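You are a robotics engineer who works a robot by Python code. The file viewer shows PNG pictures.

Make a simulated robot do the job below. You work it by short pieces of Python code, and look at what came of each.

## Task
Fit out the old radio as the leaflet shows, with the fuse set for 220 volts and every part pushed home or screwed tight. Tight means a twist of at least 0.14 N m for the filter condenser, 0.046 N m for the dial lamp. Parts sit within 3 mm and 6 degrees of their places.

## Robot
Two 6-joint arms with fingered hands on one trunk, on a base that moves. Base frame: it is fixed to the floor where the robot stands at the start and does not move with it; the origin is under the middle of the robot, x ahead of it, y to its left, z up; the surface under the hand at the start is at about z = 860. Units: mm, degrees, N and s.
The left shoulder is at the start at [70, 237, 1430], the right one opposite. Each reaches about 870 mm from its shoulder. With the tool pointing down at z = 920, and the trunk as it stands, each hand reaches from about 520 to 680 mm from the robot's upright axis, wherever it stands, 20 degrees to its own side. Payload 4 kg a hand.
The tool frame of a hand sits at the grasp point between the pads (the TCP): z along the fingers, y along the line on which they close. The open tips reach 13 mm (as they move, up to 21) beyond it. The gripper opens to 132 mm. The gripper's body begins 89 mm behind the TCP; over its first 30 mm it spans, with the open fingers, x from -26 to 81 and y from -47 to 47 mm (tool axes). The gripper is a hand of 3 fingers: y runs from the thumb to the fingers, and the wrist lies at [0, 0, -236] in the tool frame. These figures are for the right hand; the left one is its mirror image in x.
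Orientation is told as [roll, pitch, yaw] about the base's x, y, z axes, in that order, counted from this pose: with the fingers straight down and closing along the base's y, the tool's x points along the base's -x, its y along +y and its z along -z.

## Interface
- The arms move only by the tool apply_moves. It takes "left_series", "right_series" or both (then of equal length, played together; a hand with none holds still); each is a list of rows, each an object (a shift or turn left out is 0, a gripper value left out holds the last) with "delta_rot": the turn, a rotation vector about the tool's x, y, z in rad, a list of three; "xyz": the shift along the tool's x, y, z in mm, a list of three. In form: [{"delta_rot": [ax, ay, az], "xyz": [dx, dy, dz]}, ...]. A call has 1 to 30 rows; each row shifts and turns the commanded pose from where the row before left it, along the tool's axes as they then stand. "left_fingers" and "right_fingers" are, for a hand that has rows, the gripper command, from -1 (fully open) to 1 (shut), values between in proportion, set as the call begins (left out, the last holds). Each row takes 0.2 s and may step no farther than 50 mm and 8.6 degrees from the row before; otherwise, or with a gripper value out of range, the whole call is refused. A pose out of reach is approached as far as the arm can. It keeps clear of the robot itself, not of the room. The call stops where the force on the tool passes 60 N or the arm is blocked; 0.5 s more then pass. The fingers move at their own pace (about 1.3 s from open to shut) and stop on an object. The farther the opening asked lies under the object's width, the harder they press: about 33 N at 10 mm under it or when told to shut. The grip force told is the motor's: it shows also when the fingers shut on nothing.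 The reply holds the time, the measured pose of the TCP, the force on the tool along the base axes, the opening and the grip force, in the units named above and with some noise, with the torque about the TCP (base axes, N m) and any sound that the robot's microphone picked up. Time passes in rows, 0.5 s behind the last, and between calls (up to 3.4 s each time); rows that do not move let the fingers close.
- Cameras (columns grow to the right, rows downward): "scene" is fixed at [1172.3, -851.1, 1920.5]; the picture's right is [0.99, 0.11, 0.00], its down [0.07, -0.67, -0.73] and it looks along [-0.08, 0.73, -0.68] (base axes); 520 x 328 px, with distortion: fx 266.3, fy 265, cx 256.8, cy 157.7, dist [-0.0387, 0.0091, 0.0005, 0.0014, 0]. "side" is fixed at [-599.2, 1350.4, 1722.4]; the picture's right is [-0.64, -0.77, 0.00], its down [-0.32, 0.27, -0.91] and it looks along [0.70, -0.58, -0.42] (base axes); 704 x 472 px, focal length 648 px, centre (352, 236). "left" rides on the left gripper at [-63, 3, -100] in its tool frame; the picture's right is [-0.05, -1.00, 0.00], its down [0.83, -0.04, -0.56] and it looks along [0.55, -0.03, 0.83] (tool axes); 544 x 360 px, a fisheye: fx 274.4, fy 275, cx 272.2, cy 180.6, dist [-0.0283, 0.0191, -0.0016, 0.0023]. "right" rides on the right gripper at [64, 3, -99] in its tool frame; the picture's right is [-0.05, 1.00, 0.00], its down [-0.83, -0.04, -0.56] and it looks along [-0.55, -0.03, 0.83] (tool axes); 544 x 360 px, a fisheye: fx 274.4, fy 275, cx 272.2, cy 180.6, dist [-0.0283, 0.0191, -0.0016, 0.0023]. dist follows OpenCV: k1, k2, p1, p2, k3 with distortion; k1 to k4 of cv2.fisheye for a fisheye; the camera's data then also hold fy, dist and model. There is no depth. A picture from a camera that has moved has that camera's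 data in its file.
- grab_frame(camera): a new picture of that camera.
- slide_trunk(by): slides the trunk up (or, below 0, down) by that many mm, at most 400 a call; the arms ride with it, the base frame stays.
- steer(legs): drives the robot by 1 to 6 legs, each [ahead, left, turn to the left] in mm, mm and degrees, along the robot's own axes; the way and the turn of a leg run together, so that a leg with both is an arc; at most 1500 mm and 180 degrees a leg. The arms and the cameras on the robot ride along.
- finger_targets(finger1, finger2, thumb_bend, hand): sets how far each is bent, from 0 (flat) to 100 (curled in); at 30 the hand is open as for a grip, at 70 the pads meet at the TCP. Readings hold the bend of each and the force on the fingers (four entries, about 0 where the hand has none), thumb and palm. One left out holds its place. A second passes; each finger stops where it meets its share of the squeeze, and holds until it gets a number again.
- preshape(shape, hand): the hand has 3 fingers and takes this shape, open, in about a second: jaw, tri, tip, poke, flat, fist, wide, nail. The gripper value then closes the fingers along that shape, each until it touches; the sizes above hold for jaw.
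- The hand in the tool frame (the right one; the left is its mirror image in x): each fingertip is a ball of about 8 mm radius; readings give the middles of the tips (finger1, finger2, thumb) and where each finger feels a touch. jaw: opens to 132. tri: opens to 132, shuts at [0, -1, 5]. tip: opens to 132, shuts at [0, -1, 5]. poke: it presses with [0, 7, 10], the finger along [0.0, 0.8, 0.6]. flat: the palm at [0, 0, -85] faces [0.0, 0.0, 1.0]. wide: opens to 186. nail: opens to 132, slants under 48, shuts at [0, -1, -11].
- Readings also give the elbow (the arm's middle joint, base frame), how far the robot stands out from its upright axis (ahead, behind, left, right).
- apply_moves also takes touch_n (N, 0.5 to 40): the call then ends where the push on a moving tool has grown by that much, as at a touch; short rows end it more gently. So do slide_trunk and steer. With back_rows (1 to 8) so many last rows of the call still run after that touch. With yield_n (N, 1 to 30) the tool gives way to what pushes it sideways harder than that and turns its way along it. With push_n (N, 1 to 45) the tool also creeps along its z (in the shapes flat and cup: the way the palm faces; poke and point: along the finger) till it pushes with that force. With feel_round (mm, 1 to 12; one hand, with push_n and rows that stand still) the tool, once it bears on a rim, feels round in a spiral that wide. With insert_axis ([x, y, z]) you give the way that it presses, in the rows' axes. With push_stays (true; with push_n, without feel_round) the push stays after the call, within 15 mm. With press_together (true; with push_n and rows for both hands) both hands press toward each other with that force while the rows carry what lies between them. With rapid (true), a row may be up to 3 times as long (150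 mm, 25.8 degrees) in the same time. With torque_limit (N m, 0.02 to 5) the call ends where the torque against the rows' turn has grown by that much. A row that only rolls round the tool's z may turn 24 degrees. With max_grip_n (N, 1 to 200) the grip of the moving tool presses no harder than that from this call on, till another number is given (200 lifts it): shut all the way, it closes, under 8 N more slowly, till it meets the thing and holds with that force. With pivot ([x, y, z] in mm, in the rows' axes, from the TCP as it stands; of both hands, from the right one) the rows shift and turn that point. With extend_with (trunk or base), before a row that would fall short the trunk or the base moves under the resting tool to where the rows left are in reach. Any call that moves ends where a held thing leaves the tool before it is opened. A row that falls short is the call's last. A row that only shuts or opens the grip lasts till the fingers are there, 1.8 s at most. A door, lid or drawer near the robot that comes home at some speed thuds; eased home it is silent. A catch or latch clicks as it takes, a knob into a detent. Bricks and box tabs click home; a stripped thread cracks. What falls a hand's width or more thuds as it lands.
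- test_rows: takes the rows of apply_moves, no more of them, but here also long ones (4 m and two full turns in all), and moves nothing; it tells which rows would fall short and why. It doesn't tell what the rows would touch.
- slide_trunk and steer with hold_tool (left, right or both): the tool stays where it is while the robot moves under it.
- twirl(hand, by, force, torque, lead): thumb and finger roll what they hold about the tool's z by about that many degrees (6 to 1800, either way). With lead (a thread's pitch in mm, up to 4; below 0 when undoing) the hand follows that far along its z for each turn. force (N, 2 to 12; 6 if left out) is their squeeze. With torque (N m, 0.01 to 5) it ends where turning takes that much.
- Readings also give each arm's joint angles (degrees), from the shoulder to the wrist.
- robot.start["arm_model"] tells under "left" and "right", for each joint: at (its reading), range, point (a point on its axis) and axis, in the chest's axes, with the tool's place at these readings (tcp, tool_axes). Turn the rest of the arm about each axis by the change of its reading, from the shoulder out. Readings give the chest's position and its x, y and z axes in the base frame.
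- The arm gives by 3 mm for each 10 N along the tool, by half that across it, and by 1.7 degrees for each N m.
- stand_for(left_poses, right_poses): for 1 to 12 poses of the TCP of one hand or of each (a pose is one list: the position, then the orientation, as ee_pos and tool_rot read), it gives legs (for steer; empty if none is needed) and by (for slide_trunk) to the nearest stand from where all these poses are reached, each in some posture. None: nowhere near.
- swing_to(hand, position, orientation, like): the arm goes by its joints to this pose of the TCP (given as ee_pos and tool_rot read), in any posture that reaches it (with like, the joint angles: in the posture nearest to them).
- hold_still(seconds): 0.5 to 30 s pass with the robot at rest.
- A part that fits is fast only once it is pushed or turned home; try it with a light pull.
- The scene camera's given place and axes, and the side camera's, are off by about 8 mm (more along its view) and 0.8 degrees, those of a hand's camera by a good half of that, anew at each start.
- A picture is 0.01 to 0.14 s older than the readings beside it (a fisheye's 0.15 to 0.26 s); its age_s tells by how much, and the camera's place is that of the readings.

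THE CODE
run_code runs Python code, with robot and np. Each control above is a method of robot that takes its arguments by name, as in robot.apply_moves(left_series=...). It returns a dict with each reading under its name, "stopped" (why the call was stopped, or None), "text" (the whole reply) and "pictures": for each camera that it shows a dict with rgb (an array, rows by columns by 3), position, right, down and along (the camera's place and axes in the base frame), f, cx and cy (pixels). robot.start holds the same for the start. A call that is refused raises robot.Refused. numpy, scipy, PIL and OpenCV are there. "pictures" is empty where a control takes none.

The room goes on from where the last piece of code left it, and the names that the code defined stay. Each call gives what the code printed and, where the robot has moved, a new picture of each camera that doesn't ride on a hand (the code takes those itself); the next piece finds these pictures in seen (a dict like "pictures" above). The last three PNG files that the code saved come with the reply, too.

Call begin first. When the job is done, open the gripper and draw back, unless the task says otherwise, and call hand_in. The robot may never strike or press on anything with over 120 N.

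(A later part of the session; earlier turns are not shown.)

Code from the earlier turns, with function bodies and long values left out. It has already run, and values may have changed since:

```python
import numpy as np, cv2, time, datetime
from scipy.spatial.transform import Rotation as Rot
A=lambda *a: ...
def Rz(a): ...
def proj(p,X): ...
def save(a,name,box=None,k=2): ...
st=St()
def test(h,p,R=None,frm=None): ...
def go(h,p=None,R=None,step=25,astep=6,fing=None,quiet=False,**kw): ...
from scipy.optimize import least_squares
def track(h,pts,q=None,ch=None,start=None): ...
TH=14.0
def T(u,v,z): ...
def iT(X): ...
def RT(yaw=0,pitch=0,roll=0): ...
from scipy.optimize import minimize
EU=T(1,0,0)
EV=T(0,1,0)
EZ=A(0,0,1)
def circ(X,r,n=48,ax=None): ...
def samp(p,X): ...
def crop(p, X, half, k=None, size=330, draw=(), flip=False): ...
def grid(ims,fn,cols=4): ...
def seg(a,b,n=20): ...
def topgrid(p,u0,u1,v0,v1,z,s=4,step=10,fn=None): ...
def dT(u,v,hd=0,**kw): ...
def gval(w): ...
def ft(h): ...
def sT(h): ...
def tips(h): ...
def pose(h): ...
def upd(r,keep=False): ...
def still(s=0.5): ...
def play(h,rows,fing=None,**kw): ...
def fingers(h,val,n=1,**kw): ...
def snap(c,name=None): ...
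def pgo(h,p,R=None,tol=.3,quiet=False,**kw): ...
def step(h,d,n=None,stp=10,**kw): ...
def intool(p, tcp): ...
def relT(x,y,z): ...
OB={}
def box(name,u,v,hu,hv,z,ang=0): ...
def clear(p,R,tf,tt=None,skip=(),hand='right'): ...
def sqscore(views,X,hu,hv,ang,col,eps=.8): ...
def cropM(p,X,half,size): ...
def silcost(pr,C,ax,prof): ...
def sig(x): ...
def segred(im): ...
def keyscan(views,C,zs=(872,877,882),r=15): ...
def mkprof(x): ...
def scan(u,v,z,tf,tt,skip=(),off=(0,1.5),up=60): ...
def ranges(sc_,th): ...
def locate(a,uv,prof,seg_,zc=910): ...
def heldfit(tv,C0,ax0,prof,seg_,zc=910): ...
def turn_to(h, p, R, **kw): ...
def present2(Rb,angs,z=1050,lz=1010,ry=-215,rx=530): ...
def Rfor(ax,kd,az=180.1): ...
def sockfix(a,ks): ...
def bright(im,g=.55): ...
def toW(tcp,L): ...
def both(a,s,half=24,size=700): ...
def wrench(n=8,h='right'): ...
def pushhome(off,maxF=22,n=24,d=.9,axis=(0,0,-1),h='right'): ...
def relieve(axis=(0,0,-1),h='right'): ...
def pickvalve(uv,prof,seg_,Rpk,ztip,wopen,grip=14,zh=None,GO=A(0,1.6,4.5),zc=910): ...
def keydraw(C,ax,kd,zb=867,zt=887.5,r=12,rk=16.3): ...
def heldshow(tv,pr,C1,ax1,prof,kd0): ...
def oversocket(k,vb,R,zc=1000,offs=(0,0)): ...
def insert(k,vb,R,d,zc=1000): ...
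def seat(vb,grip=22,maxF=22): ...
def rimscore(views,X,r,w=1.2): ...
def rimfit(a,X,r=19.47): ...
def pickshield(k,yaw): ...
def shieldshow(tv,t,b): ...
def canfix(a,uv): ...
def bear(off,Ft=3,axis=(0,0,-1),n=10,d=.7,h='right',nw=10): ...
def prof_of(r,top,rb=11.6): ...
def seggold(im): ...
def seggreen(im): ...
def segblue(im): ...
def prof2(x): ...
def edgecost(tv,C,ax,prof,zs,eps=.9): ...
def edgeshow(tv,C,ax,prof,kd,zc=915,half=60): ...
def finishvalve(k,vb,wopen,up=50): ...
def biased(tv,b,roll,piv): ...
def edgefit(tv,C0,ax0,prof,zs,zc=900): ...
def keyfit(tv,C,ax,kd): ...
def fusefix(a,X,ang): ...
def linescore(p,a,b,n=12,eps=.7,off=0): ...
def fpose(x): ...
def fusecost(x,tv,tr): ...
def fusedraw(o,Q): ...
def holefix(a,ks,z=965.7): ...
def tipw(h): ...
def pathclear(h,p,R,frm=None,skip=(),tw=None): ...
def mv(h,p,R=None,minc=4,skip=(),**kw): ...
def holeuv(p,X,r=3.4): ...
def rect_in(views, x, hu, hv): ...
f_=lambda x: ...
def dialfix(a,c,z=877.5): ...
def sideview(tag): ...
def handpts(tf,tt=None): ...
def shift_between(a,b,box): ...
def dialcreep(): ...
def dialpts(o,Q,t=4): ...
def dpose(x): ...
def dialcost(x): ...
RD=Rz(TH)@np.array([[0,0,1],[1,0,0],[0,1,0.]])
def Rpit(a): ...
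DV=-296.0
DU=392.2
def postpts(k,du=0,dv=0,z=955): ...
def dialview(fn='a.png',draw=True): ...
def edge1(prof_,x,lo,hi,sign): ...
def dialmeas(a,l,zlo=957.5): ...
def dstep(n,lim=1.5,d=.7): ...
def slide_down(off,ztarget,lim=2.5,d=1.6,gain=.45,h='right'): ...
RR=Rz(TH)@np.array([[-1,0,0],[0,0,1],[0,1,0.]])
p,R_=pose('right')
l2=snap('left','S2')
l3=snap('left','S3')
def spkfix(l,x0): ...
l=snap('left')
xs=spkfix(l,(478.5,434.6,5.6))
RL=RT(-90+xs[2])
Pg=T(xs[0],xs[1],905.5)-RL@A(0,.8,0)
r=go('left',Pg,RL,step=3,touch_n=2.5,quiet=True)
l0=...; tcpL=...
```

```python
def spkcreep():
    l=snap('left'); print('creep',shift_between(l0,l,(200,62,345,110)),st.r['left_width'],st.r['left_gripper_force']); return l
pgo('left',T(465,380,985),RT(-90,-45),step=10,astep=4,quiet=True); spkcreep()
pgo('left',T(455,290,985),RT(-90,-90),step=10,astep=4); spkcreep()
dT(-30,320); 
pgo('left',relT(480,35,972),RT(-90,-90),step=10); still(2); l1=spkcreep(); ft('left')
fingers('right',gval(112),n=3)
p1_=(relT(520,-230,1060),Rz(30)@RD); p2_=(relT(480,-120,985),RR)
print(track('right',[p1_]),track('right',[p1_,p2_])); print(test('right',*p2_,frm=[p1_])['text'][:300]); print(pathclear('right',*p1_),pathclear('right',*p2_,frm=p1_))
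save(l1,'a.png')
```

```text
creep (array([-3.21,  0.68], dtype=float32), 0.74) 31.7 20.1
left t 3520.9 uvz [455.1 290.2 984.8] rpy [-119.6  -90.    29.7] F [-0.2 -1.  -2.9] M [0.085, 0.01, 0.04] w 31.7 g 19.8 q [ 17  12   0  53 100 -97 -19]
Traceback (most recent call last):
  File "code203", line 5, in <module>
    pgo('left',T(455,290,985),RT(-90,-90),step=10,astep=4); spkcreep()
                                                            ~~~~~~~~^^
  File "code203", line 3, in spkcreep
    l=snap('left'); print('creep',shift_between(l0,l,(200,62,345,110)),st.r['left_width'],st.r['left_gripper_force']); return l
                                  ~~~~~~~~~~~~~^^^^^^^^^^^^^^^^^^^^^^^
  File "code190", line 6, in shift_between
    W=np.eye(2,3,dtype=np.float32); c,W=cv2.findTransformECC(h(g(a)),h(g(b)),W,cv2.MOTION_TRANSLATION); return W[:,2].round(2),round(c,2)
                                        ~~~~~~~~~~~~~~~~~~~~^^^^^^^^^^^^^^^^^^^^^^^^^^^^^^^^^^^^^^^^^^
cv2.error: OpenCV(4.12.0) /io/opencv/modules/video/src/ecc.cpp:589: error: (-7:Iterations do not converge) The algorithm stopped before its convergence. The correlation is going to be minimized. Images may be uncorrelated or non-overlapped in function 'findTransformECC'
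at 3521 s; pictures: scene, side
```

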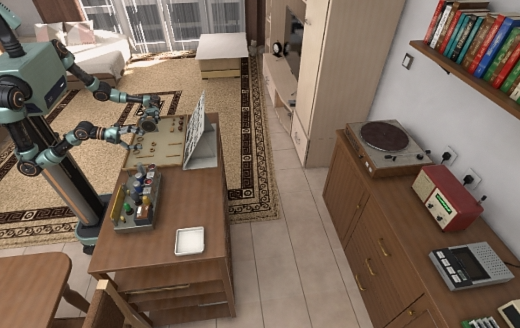

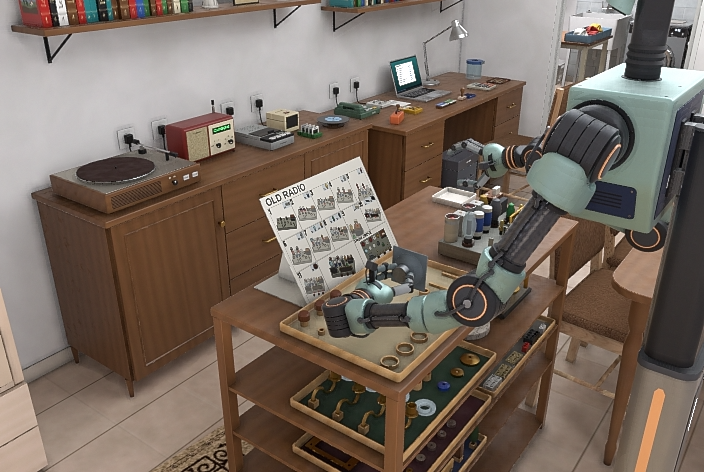

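```python
# speaker frame: origin = centre of the plate's front face, z from the face toward the magnet
so=tcpL[1].T@(T(xs[0],xs[1],866)-tcpL[0]); sQ=tcpL[1].T@Rz(TH+xs[2]); print(so,sQ.round(3))
def spkpts(o,Q,t=3,hs=47.5):
    E_=[]
    for z in(0,t):
        c=[o+Q@A(sx*hs,sy*hs,z) for sx,sy in((1,1),(1,-1),(-1,-1),(-1,1),(1,1))]; E_.append(np.vstack([seg(c[i],c[i+1],16) for i in range(4)]))
    return E_+[circ(o+Q[:,2]*44.4,19.7,32,Q[:,2])]
dT(-30,320)
pgo('left',relT(480,35,972),RT(-90,-90),step=10); still(2); l1=snap('left'); ft('left')
fingers('right',gval(112),n=3)
p1_=(relT(520,-230,1060),Rz(30)@RD); p2_=(relT(480,-120,985),RR)
print(track('right',[p1_]),track('right',[p1_,p2_])); print(test('right',*p2_,frm=[p1_])['text'][:300]); print(pathclear('right',*p1_),pathclear('right',*p2_,frm=p1_))
grid([crop(intool(p,p['tcp']),A(0,0,25),65,size=700,draw=spkpts(so,sQ)) for p in(l0,l1)],'a.png',2)
```

```text
[-0.01  0.47 39.5 ] [[ 0.  1. -0.]
 [ 1.  0. -0.]
 [ 0.  0. -1.]]
base [-104.4  304.    14.3]
base uv [-27.75 320.23]
<string>:86: UserWarning: Gimbal lock detected. Setting third angle to zero since it is not possible to uniquely determine all angles.
left t 3526.9 uvz [452.3 357.  972.3] rpy [-90. -90.   0.] F [-0.  -0.2 -1.9] M [0.075, -0.029, 0.02] w 31.3 g 20.3 q [ 18   4   0  53  93 -93 -20]
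 w 31.3 g 20.2 tips [[-12.4, 21.1, 5.2], [11.4, 22.6, 4.7], [0.4, -25.2, 4.4]] ff [8.1, 11.2, 0.0, 0.0, 17.9, 0.1] {'left_touch': [[-9.5, 16.3, 5.2], [8.8, 17.6, 5.5], [0.8, -19.4, 4.3]]}
(array([ -18.,   26.,    0.,  103.,  128.,  -25., -105.]), np.float64(17.9), np.float64(0.1)) (array([  20.,   14.,    0.,   48.,  101.,  -99., -111.]), np.float64(16.1), np.float64(0.1))
every row is in reach
right fingertips at the last pose, as now bent (base frame): [[378.0, 306.0, 1049.0], [401.0, 312.0, 1048.0], [390.0, 308.0, 919.0]]
(113.9, 'glassN') (32.6, 'ring1')
at 3531 s; pictures: scene, side, a.png
```

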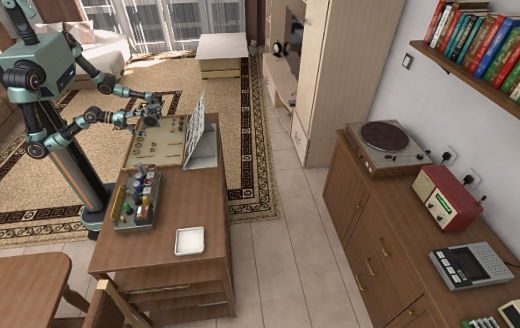

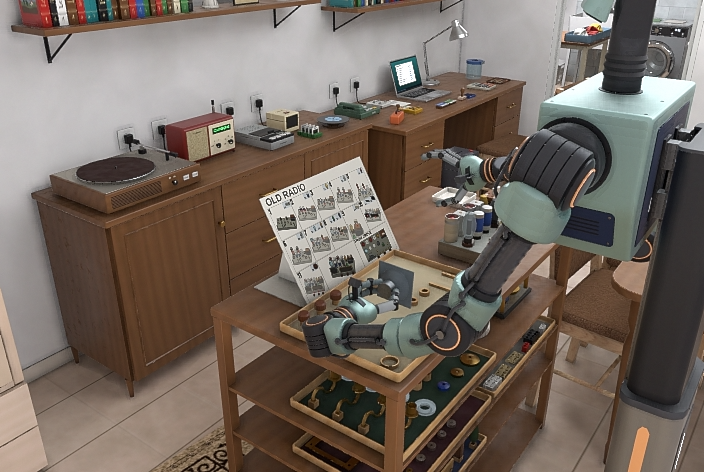

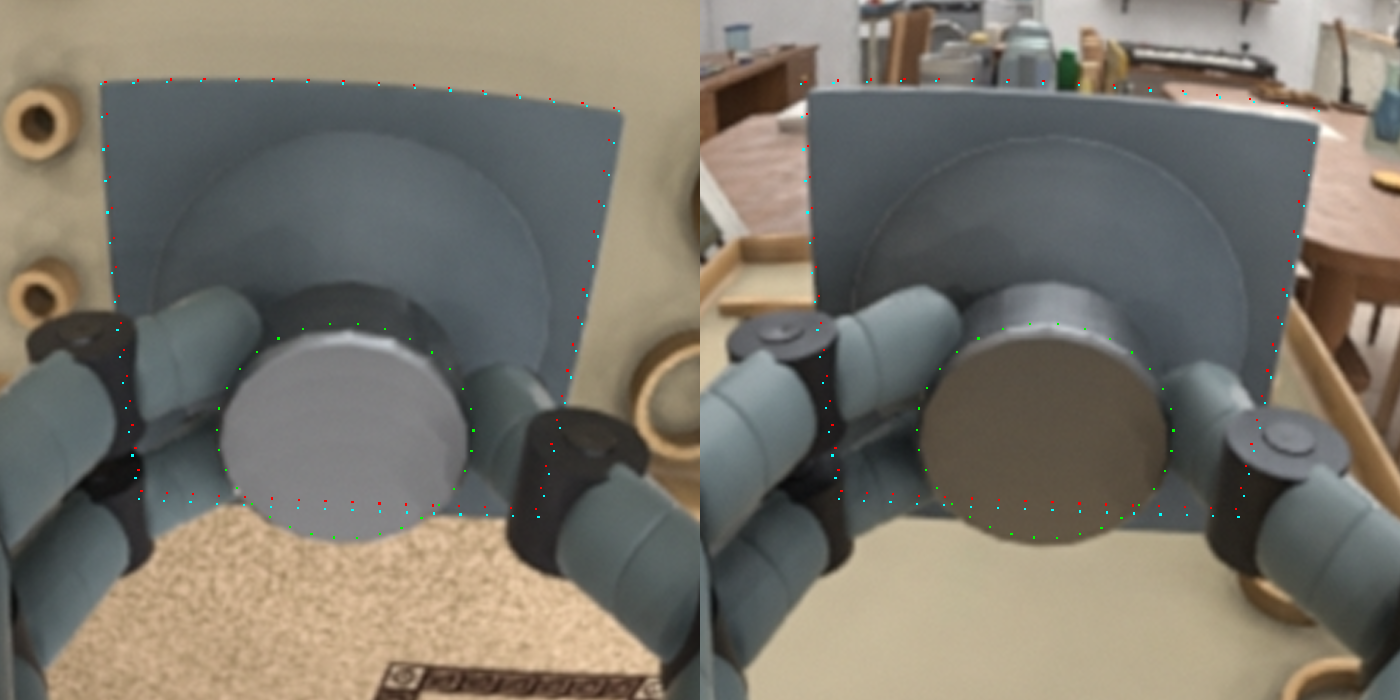

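```python
import warnings; warnings.filterwarnings('ignore')
p15=(relT(500,-200,1060),Rz(55)@Rot.from_rotvec(-EV*np.radians(-15)).as_matrix()@RD)
print(track('right',[p15]),pathclear('right',*p15))
mv('right',*p15,astep=5); sT('right')
mv('right',relT(480,-110,975),RR,astep=5); sT('right'); ft('right')
a=snap('right','SP1'); l=snap('left','SP2'); tcpl=pose('left')
dr=toW(tcpl,spkpts(so,sQ)); Xc=tcpl[0]+tcpl[1]@so
grid([crop(a,Xc,75,size=700,draw=dr),crop(l,Xc,75,size=700,draw=dr)],'a.png',2)
```

```text
(array([ -9.,  34.,   0., 102., 104., -50., -76.]), np.float64(14.0), np.float64(0.2)) (113.2, 'ring0')
right t 3534.1 uvz [ 473.4  122.3 1060. ] rpy [ 75.  -0. -35.] F [ 0.6 -0.  -0.1] M [0.002, 0.01, 0.02] w 111.0 g 0.0 q [-10  33   0 105 101 -49 -74]
right t 3538.4 uvz [452.2 212.8 975.4] rpy [90.  0.  0.] F [0.8 0.  0.1] M [-0.024, 0.027, 0.0] w 111.0 g 0.1 q [  18   12    0   52   99  -97 -110]
 w 111.0 g 0.1 tips [[11.9, 63.9, 4.7], [-11.6, 63.0, 4.7], [0.6, -66.9, 3.3]] ff [0.0, 0.0, 0.0, 0.1, 0.1, 0.1] {'left_touch': [[-9.7, 15.7, 5.5], [9.2, 18.1, 5.1], [1.8, -18.6, 4.2]]}
at 3538 s; pictures: scene, side, a.png
```

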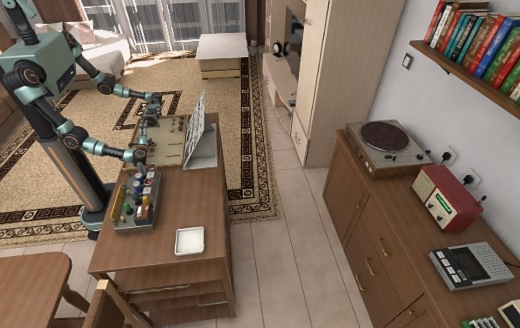

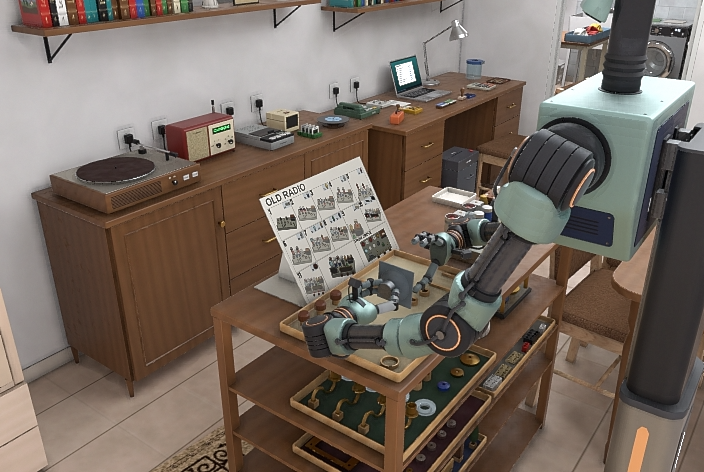

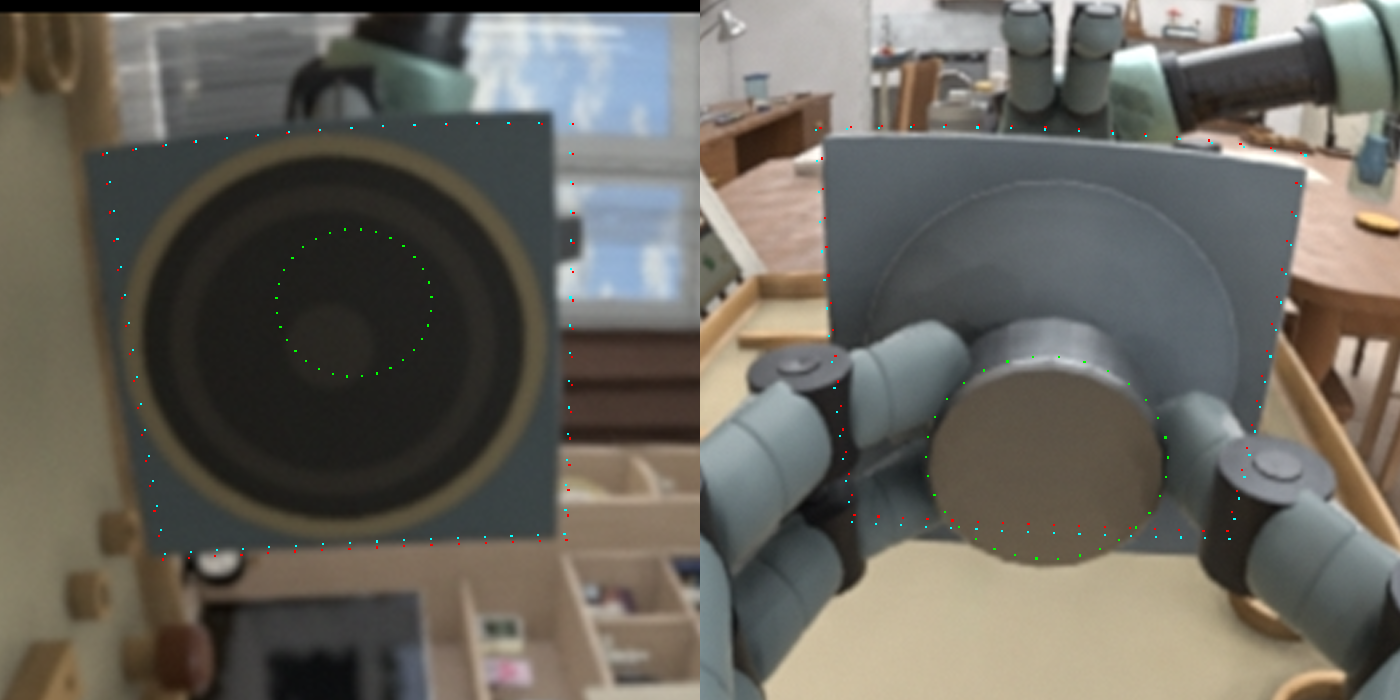

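```python
def circscore(p,C,ax,r,n=48,eps=.6):
    X=circ(C,r,n,ax); N=(X-C)/r; u,ok=samp(p,X-N*eps); v,_=samp(p,X+N*eps); return (np.sqrt(np.linalg.norm(u-v,axis=1)+3)*ok).mean()
HS=47.5
def spose(x,o0,Q0): return o0+Q0@A(x[:3]),Q0@Rot.from_rotvec(A(x[3:6])/47).as_matrix()
def sfit(p,o0,Q0,face=True,eps=(2,1,.5),ring=None):
    samp(p,o0[None]); x=np.zeros(6)
    def cost(x,e):
        o,Q=spose(x,o0,Q0); W=lambda *q:o+Q@A(*q); z=0 if face else 4; t=0
        for sg in(-1,1): t+=linescore(p,W(-45,sg*HS,z),W(45,sg*HS,z),40,eps=e)+linescore(p,W(sg*HS,-45,z),W(sg*HS,45,z),40,eps=e)
        if face and ring: t+=2*circscore(p,o,Q[:,2],ring,eps=e)
        if not face: t+=circscore(p,o+Q[:,2]*44.4,Q[:,2],19.5,eps=e)
        return -t
    for e in eps: x=minimize(cost,x,args=(e,),method='Nelder-Mead',options=dict(initial_simplex=x+np.vstack([np.zeros(6),np.eye(6)*e]),xatol=.02,fatol=1e-3,maxfev=1500)).x
    return spose(x,o0,Q0)
def pr_pose(o,Q): print('centre',iT(o).round(1),'axis',iT(Q[:,2]).round(3),'x',iT(Q[:,0]).round(3),'y',iT(Q[:,1]).round(3))
o0=tcpl[0]+tcpl[1]@so; Q0=tcpl[1]@sQ; pr_pose(o0,Q0)
oR,QR=sfit(a,o0-EZ*3-EU,Q0,eps=(2.5,1.2,.6)); pr_pose(oR,QR)
oL,QL=sfit(l,o0-EZ*2,Q0,False); pr_pose(oL,QL)
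rr=np.arange(36,47,.1); print('ring',rr[np.argmax([circscore(a,oR,QR[:,2],r_) for r_ in rr])])
grid([crop(a,Xc,65,size=750,draw=spkpts(oR,QR,4)),crop(l,Xc,65,size=750,draw=spkpts(oL,QL,4))],'a.png',2)
```

```text
centre [452.7 317.5 972.2] axis [0. 1. 0.] x [ 1. -0.  0.] y [ 0.  0. -1.]
centre [450.4 310.8 967.5] axis [-0.07  0.99  0.06] x [1.   0.07 0.03] y [ 0.03  0.07 -1.  ]
centre [452.6 317.9 969.7] axis [0.02 1.   0.04] x [ 1.   -0.02  0.01] y [ 0.01  0.04 -1.  ]
ring 40.20000000000006
at 3538 s; pictures: a.png
```

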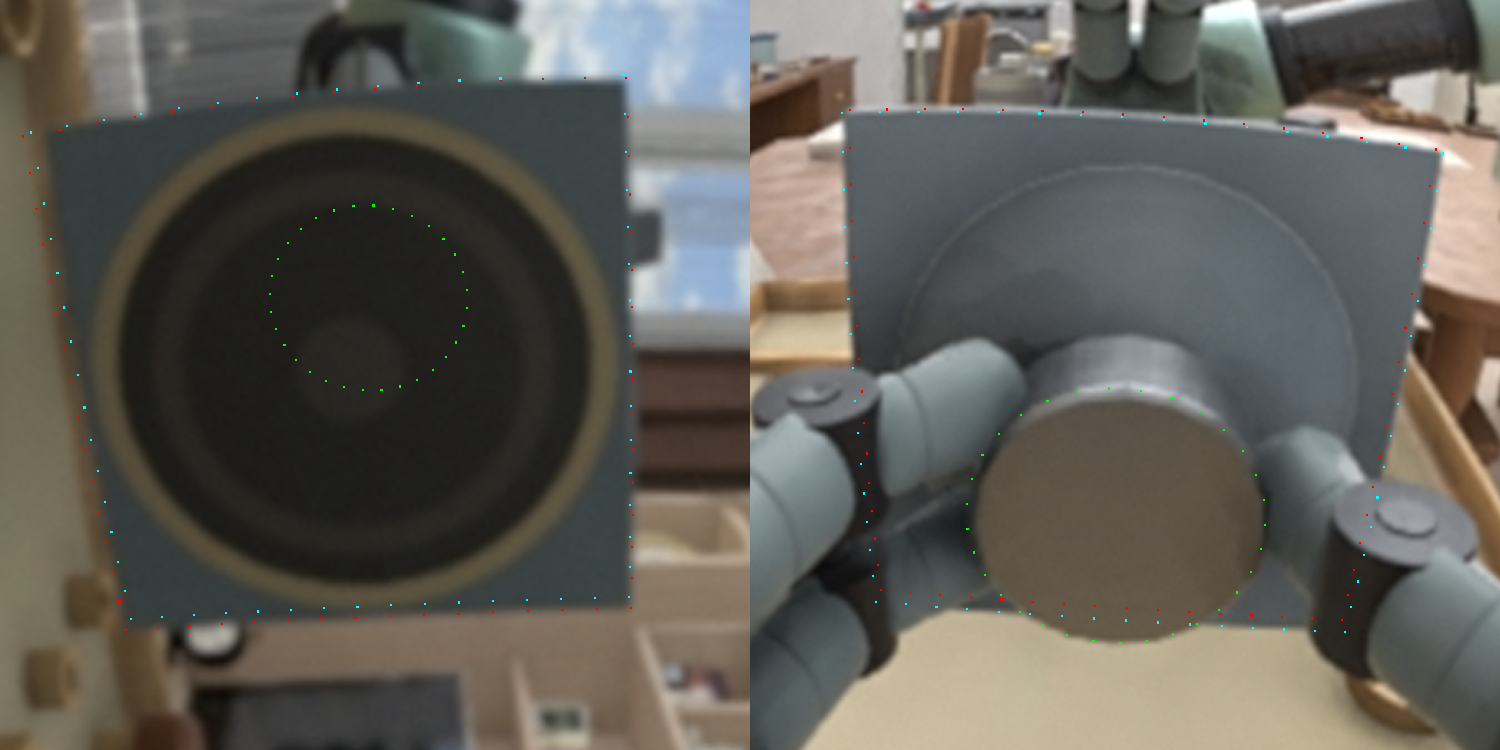

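```python
def uncrop(p,X,half,size,pts):
    M=cropM(p,X,half,size); return (A(pts)-M[:,2])/M[0,0]
def pnp(p,L,uv,o0,Q0):
    s_=least_squares(lambda x:(proj(p,spose(x,o0,Q0)[0]+A(L)@spose(x,o0,Q0)[1].T)-uv).ravel(),np.zeros(6)); print('pnp rms',np.sqrt((s_.fun**2).mean()).round(2)); return spose(s_.x,o0,Q0)
uv=uncrop(a,Xc,65,750,[(47,131),(624,83),(630,605),(131,625)])
oR,QR=pnp(a,[(-HS,HS,0),(-HS,-HS,0),(HS,-HS,0),(HS,HS,0)],uv,oL,QL); pr_pose(oR,QR)
oR,QR=sfit(a,oR,QR,eps=(.5,)); pr_pose(oR,QR)
rr=np.arange(36,47,.1); sc_=A([circscore(a,oR,QR[:,2],r_) for r_ in rr]); print(np.c_[rr,sc_][::5].round(1).tolist())
grid([crop(a,Xc,65,size=750,draw=spkpts(oR,QR,4)[:1]+[circ(oR,41.5,48,QR[:,2])])],'a.png',1)
```

```text
pnp rms 0.12
centre [451.1 317.4 968.4] axis [-0.    1.    0.06] x [1.   0.   0.02] y [ 0.02  0.06 -1.  ]
centre [450.7 314.9 968.4] axis [0.   1.   0.04] x [ 1.   -0.    0.02] y [ 0.02  0.04 -1.  ]
[[36.0, 2.2], [36.5, 2.1], [37.0, 2.0], [37.5, 2.1], [38.0, 2.2], [38.5, 2.7], [39.0, 4.0], [39.5, 5.5], [40.0, 6.4], [40.5, 6.7], [41.0, 6.2], [41.5, 5.2], [42.0, 3.9], [42.5, 2.8], [43.0, 2.4], [43.5, 3.1], [44.0, 3.8], [44.5, 4.3], [45.0, 4.4], [45.5, 4.1], [46.0, 3.5], [46.5, 3.1]]
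at 3538 s; pictures: a.png
```

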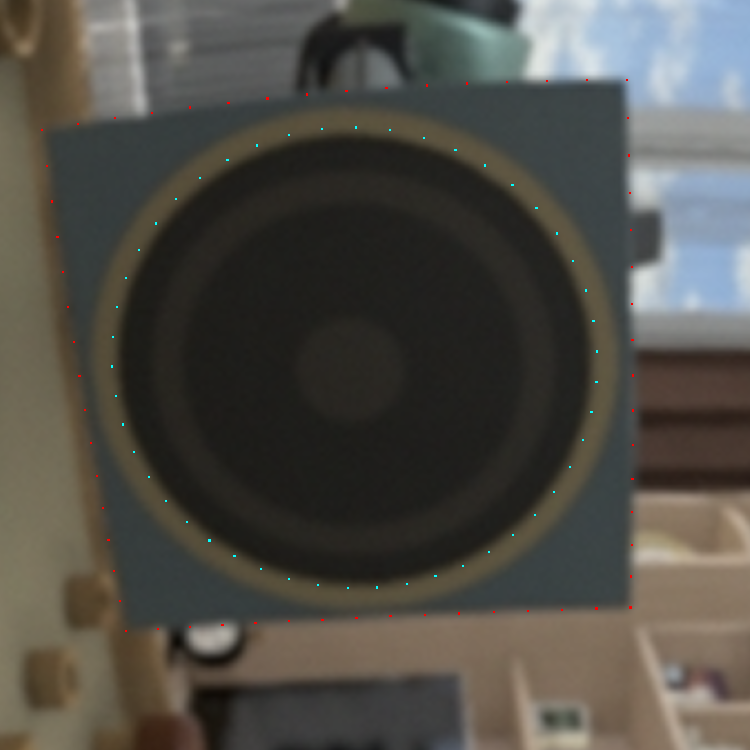

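```python
def Rgrip(Q):
    z=Q[:,2]; y=-Q[:,1]; return np.stack([np.cross(y,z),y,z],1)
oS=T(451.3,317.3,968.6); QS=Rot.from_matrix([QR,QL]).mean().as_matrix(); QS=Rot.from_matrix([QS,QR]).mean().as_matrix(); pr_pose(oS,QS)
RG=Rgrip(QS); fingers('right',gval(108),n=3)
mv('right',oS+QS[:,2]*(-2.4-14)+RG[:,1]*.5,RG,step=12); sT('right'); ft('right')
a=snap('right','SP3'); l=snap('left','SP4')
oR,QR=sfit(a,oS,QS,eps=(1.2,.6,.4),ring=40.7); pr_pose(oR,QR)
tp,tR=pose('right'); print('in tool',tR.T@(oR-tp))
tipsW=tips('right')
grid([crop(a,oS,75,size=750,draw=spkpts(oR,QR,4)[:1]+[circ(oR,40.7,48,QR[:,2])]),crop(l,oS,75,size=750,draw=spkpts(oL,QL,4)+[np.vstack([circ(t_,8,16,l['along']) for t_ in tipsW])])],'a.png',2)
```

```text
centre [451.3 317.3 968.6] axis [0.01 1.   0.04] x [ 1.   -0.01  0.02] y [ 0.02  0.04 -1.  ]
right t 3542.7 uvz [451.4 301.3 969. ] rpy [92.1 -0.9 -0.4] F [ 0.7 -0.2 -0.4] M [-0.029, 0.007, 0.0] w 109.0 g 0.1 q [  17    2    0   51   94  -91 -113]
 w 109.0 g 0.1 tips [[11.5, 62.1, 6.1], [-12.0, 61.9, 6.1], [-0.5, -62.2, 4.2]] ff [0.0, 0.0, 0.1, 0.0, 0.0, 0.0] {'left_touch': [[-9.2, 16.5, 5.4], [9.3, 17.8, 4.8], [1.3, -18.6, 4.6]]}
centre [449.6 315.3 969.2] axis [0.01 1.   0.04] x [ 1.   -0.01  0.02] y [ 0.02  0.04 -1.  ]
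in tool [ 1.65 -0.38 14.24]
at 3543 s; pictures: scene, side, a.png
```

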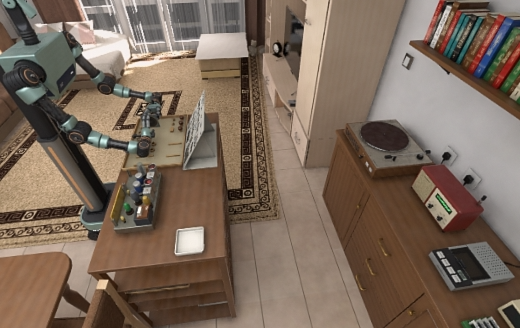

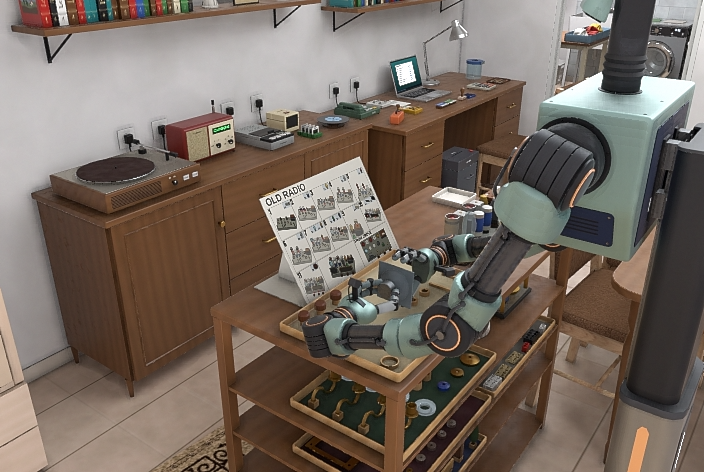

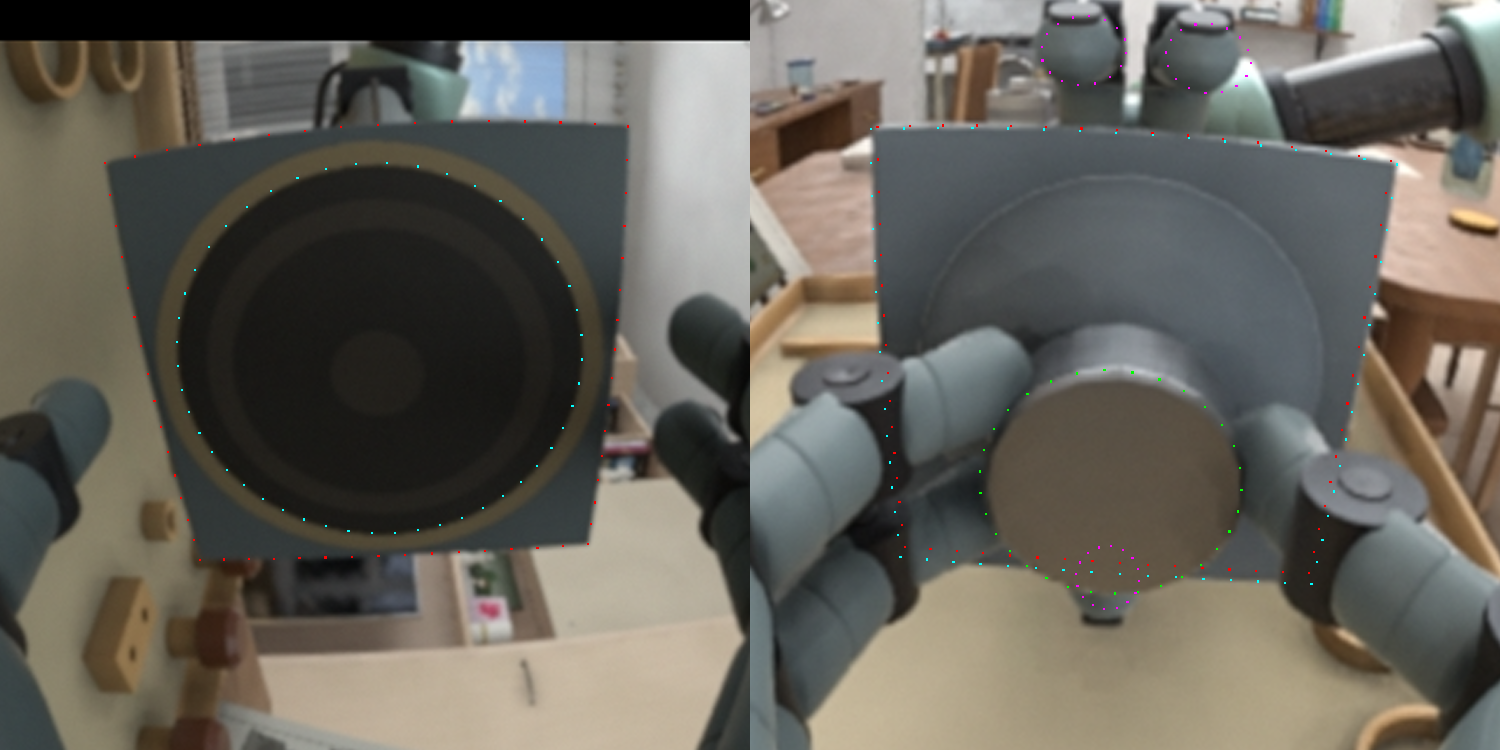

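```python
def tstep(h,d,**kw): return play(h,[{'xyz':[float(x) for x in d]}],**kw)
tstep('right',(0,0,-3)); fingers('right',gval(72),n=4); still(.8); tot=-3
for i in range(16):
    tstep('right',(0,0,.5)); tot+=.5; still(.5); ff=st.r['right_finger forces']; print(tot,ff,st.r.get('right_touch'))
    if max(ff)>.45: break
ft('right'); a=snap('right'); tp,tR=pose('right'); oR,QR=sfit(a,oR,QR,eps=(.6,.4),ring=40.7); print('in tool',tR.T@(oR-tp))
tstep('right',(0,0,-3)); fingers('right',gval(108),n=4); still(.8); ft('right')
```

```text
-2.5 [0.0, 0.1, 0.0, 0.0, 0.0, 0.0] None
-2.0 [0.1, 0.1, 0.0, 0.0, 0.1, 0.0] None
-1.5 [0.0, 0.0, 0.0, 0.1, 0.0, 0.0] None
-1.0 [0.0, 0.1, 0.1, 0.1, 0.2, 0.0] None
-0.5 [0.0, 0.0, 0.1, 0.0, 0.0, 0.0] None
0.0 [0.0, 0.1, 0.1, 0.0, 0.1, 0.0] None
0.5 [0.0, 0.0, 0.1, 0.0, 0.0, 0.1] None
1.0 [0.0, 0.0, 0.0, 0.0, 0.0, 0.1] None
1.5 [0.0, 0.3, 0.1, 0.0, 0.0, 0.0] None
2.0 [0.0, 0.2, 0.1, 0.1, 0.0, 0.0] None
2.5 [0.2, 0.4, 0.1, 0.0, 0.1, 0.0] [None, [-11.5, 46.0, 13.4], None]
3.0 [0.2, 0.5, 0.0, 0.0, 0.1, 0.0] [None, [-12.0, 46.4, 14.2], None]
 w 71.8 g 0.1 tips [[11.6, 43.5, 4.3], [-11.7, 44.0, 5.3], [-0.2, -44.9, 4.6]] ff [0.2, 0.5, 0.0, 0.0, 0.1, 0.0] {'left_touch': [[-8.7, 15.6, 5.0], [8.9, 17.9, 5.1], [0.7, -19.5, 4.4]], 'right_touch': [None, [-12.0, 46.4, 14.2], None]}
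in tool [ 1.04  1.12 12.69]
 w 107.4 g 0.0 tips [[11.8, 62.2, 5.3], [-11.9, 62.1, 5.1], [0.4, -62.9, 4.2]] ff [0.0, 0.1, 0.1, 0.0, 0.1, 0.0] {'left_touch': [[-8.4, 15.7, 5.1], [9.4, 18.2, 5.5], [1.7, -18.8, 3.2]]}
at 3560 s; pictures: scene, side
```

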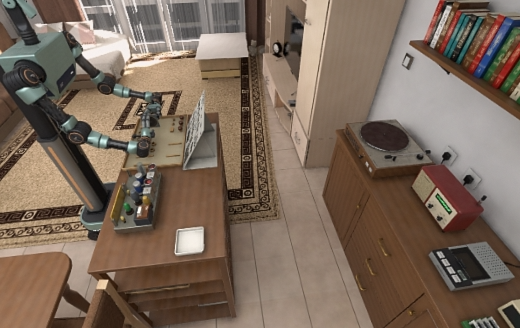

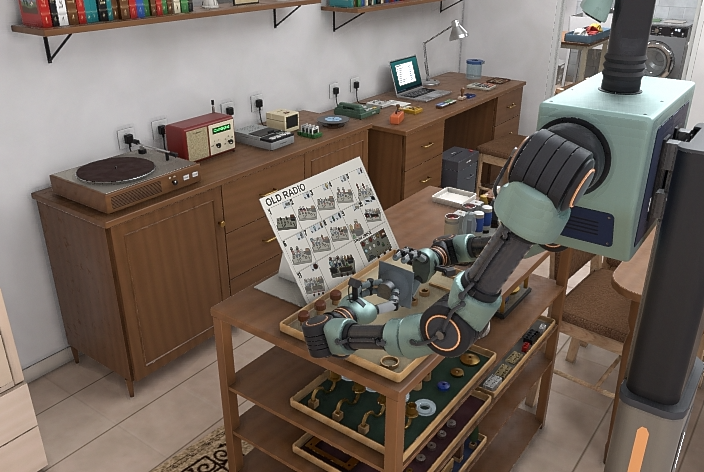

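```python
play('right',[{'xyz':[1/6,0,12.4/6]}]*6,touch_n=2); still(.8)
a=snap('right'); tp,tR=pose('right'); oR,QR=sfit(a,oR,QR,eps=(1,.6,.4),ring=40.7); pt=tR.T@(oR-tp); print('in tool',pt,(tR.T@QR).round(3))
if abs(pt[2]-1.8)<1 and abs(pt[1]+.3)<1.5:
    FR0,MR0=wrench(6); 
    fingers('right',1,n=3,max_grip_n=16); still(2.5); ft('right'); ft('left'); print(iT(st.r['right_mean force']),iT(st.r['left_mean force']))
a=snap('right'); l=snap('left'); tp,tR=pose('right'); oR,QR=sfit(a,oR,QR,eps=(.6,.4),ring=40.7); print('in tool',tR.T@(oR-tp),(tR.T@QR).round(3))
grid([crop(a,oS,75,size=750,draw=spkpts(oR,QR,4)[:1]),crop(l,oS,75,size=750)],'a.png',2)
```

```text
in tool [-0.15  0.41  2.61] [[-1.   -0.01 -0.01]
 [ 0.01 -1.   -0.01]
 [-0.01 -0.01  1.  ]]
 w 23.9 g 16.3 tips [[12.6, 15.4, 4.8], [-12.1, 15.9, 4.4], [0.4, -15.9, 1.0]] ff [4.9, 4.8, 0.0, 0.0, 12.0, 0.0] {'left_touch': [[-8.8, 15.9, 3.6], [10.1, 19.3, 6.5], [1.5, -20.0, 3.4]], 'right_touch': [[11.9, 9.6, 3.0], [-10.1, 10.5, 2.5], [-5.4, -16.1, 11.4]]}
 w 32.3 g 19.9 tips [[-12.4, 21.1, 5.2], [12.1, 23.1, 3.8], [0.4, -25.2, 4.4]] ff [10.9, 16.1, 0.0, 0.0, 20.0, 0.0] {'left_touch': [[-8.8, 15.9, 3.6], [10.1, 19.3, 6.5], [1.5, -20.0, 3.4]], 'right_touch': [[11.9, 9.6, 3.0], [-10.1, 10.5, 2.5], [-5.4, -16.1, 11.4]]}
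[-0.52 -4.9   0.09] [ 0.38  4.89 -2.31]
in tool [ 1.97 -1.41  4.08] [[-1.   -0.04 -0.  ]
 [ 0.04 -1.    0.02]
 [-0.    0.02  1.  ]]
at 3570 s; pictures: scene, side, a.png
```

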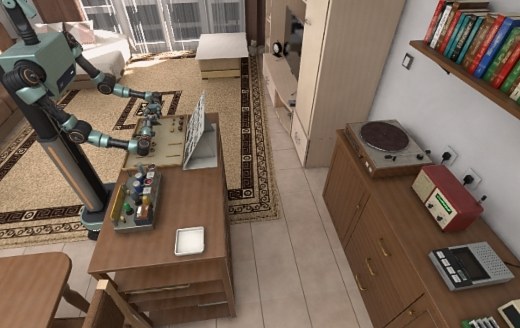

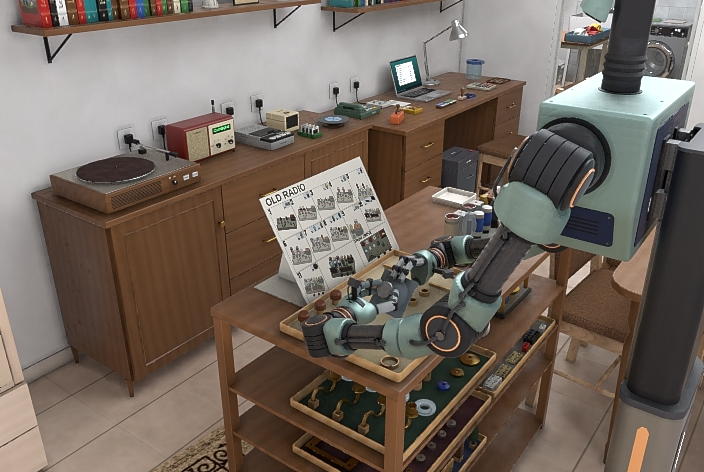

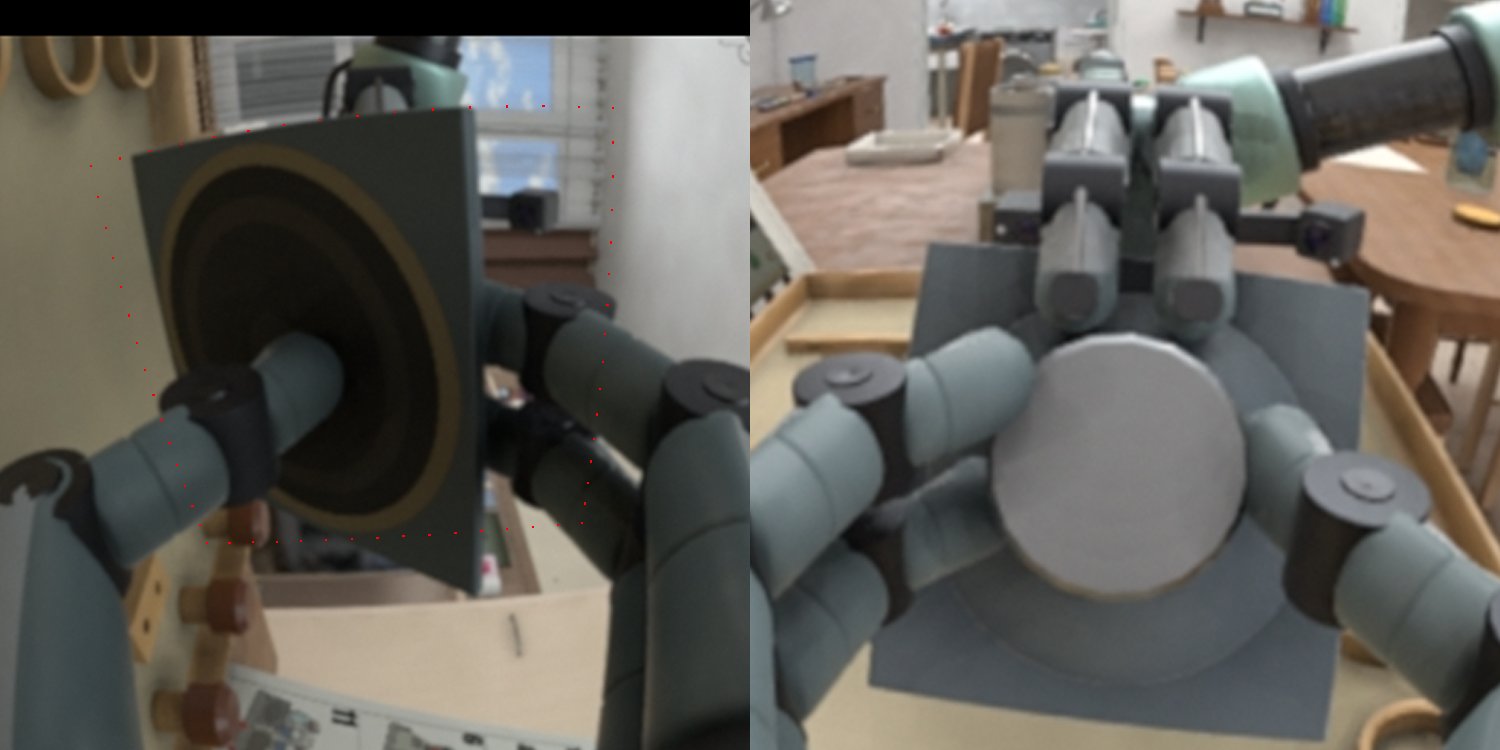

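```python
for g in(10,5):
    fingers('right',1,n=3,max_grip_n=g); still(1.5); print(g,st.r['right_width'],st.r['right_finger forces'],st.r['left_width'],st.r['left_finger forces'],iT(st.r['left_mean force']))
for w in(27,32,45):
    fingers('right',gval(w),n=3); still(1.5); print(w,st.r['right_width'],st.r['right_finger forces'],st.r['left_width'],st.r['left_finger forces'],iT(st.r['left_mean force']))
ft('left'); a=snap('right'); l=snap('left')
grid([crop(a,oS,75,size=750),crop(l,oS,75,size=750)],'a.png',2)
```

```text
10 24.2 [1.2, 1.0, 0.0, 0.0, 5.4, 0.0] 32.3 [10.1, 15.3, 0.0, 0.1, 19.6, 0.0] [ 0.25  5.26 -2.84]
5 22.5 [1.1, 1.1, 0.0, 0.0, 5.9, 0.0] 32.6 [10.4, 15.4, 0.1, 0.0, 20.0, 0.0] [ 0.67  5.74 -2.67]
27 27.2 [0.1, 0.1, 0.0, 0.0, 2.8, 0.0] 32.6 [10.3, 11.8, 0.0, 0.0, 19.1, 0.1] [-0.04  3.28 -1.3 ]
32 31.8 [0.1, 0.1, 0.1, 0.0, 2.2, 0.0] 32.6 [10.4, 11.6, 0.1, 0.1, 18.9, 0.0] [ 0.    2.16 -2.05]
45 45.3 [0.1, 0.0, 0.1, 0.1, 0.1, 0.0] 32.7 [10.2, 10.8, 0.0, 0.0, 18.3, 0.1] [ 0.01  0.16 -2.67]
 w 32.7 g 20.1 tips [[-12.4, 21.1, 5.2], [12.0, 23.6, 5.0], [0.4, -25.2, 4.4]] ff [10.2, 10.8, 0.0, 0.0, 18.3, 0.1] {'left_touch': [[-8.6, 16.1, 3.0], [9.8, 18.7, 5.4], [0.4, -19.5, 4.2]]}
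at 3583 s; pictures: scene, side, a.png
```

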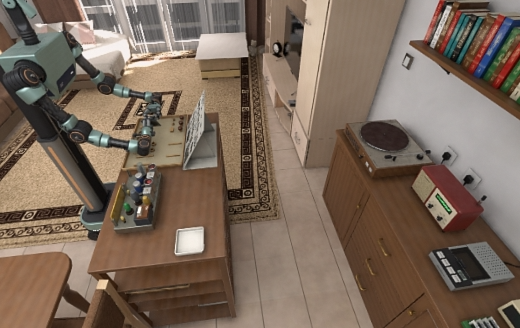

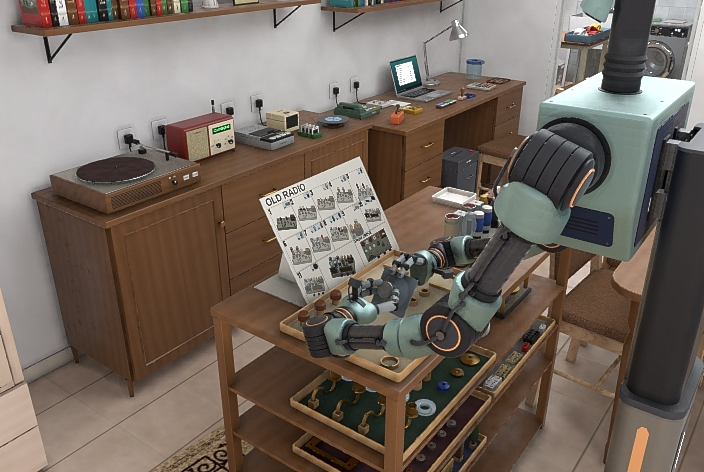

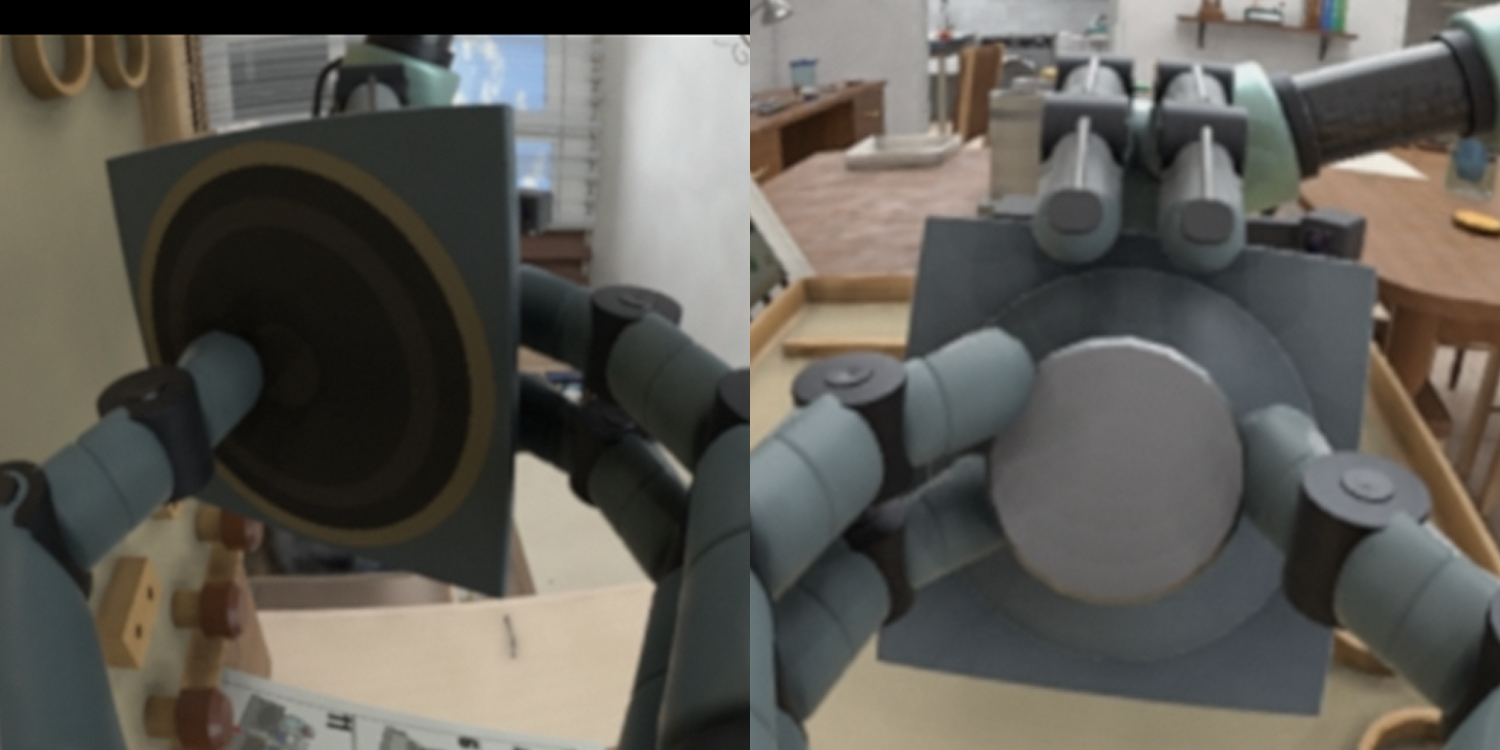

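```python
fingers('right',gval(112),n=4); still(.6); play('right',[{'xyz':[0,0,-5]}]*14,touch_n=2); still(1); sT('right')
a=snap('right'); l=snap('left'); tl=pose('left')
piv=tl[0]+tl[1]@A(0,0,4.4); Qr=Rot.from_rotvec(EU*np.radians(28)).as_matrix()
o1=piv+Qr@(oL-piv); Q1=Qr@QL
uv=uncrop(l,oS,75,750,[(925-750,217),(1372-750,269),(1319-750,714),(878-750,660)])
oL2,QL2=pnp(l,[(HS,-HS,4),(-HS,-HS,4),(-HS,HS,4),(HS,HS,4)],uv,o1,Q1); pr_pose(oL2,QL2)
oL2,QL2=sfit(l,oL2,QL2,False,eps=(1,.5)); pr_pose(oL2,QL2)
oR,QR=sfit(a,oL2,QL2,eps=(1.5,.8,.5),ring=40.7); pr_pose(oR,QR)
grid([crop(a,oS,75,size=750,draw=spkpts(oR,QR,4)[:1]+[circ(oR,40.7,48,QR[:,2])]),crop(l,oS,75,size=750,draw=spkpts(oL2,QL2,4))],'a.png',2)
```

```text
right t 3589.3 uvz [449.5 242.6 966.2] rpy [92.1 -0.9 -0.4] F [ 0.1  0.3 -0.3] M [0.002, 0.01, 0.0] w 112.0 g 0.1 q [  19    8    0   48   98  -96 -115]
pnp rms 0.26
centre [451.  322.4 950.5] axis [0.03 0.85 0.53] x [ 1.   -0.07  0.05] y [ 0.07  0.52 -0.85]
centre [450.9 323.8 951.8] axis [0.05 0.85 0.53] x [ 0.99 -0.09  0.04] y [ 0.08  0.52 -0.85]
centre [449.3 319.8 949.7] axis [0.04 0.86 0.51] x [ 1.   -0.07  0.05] y [ 0.08  0.51 -0.86]
at 3589 s; pictures: scene, side, a.png
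```

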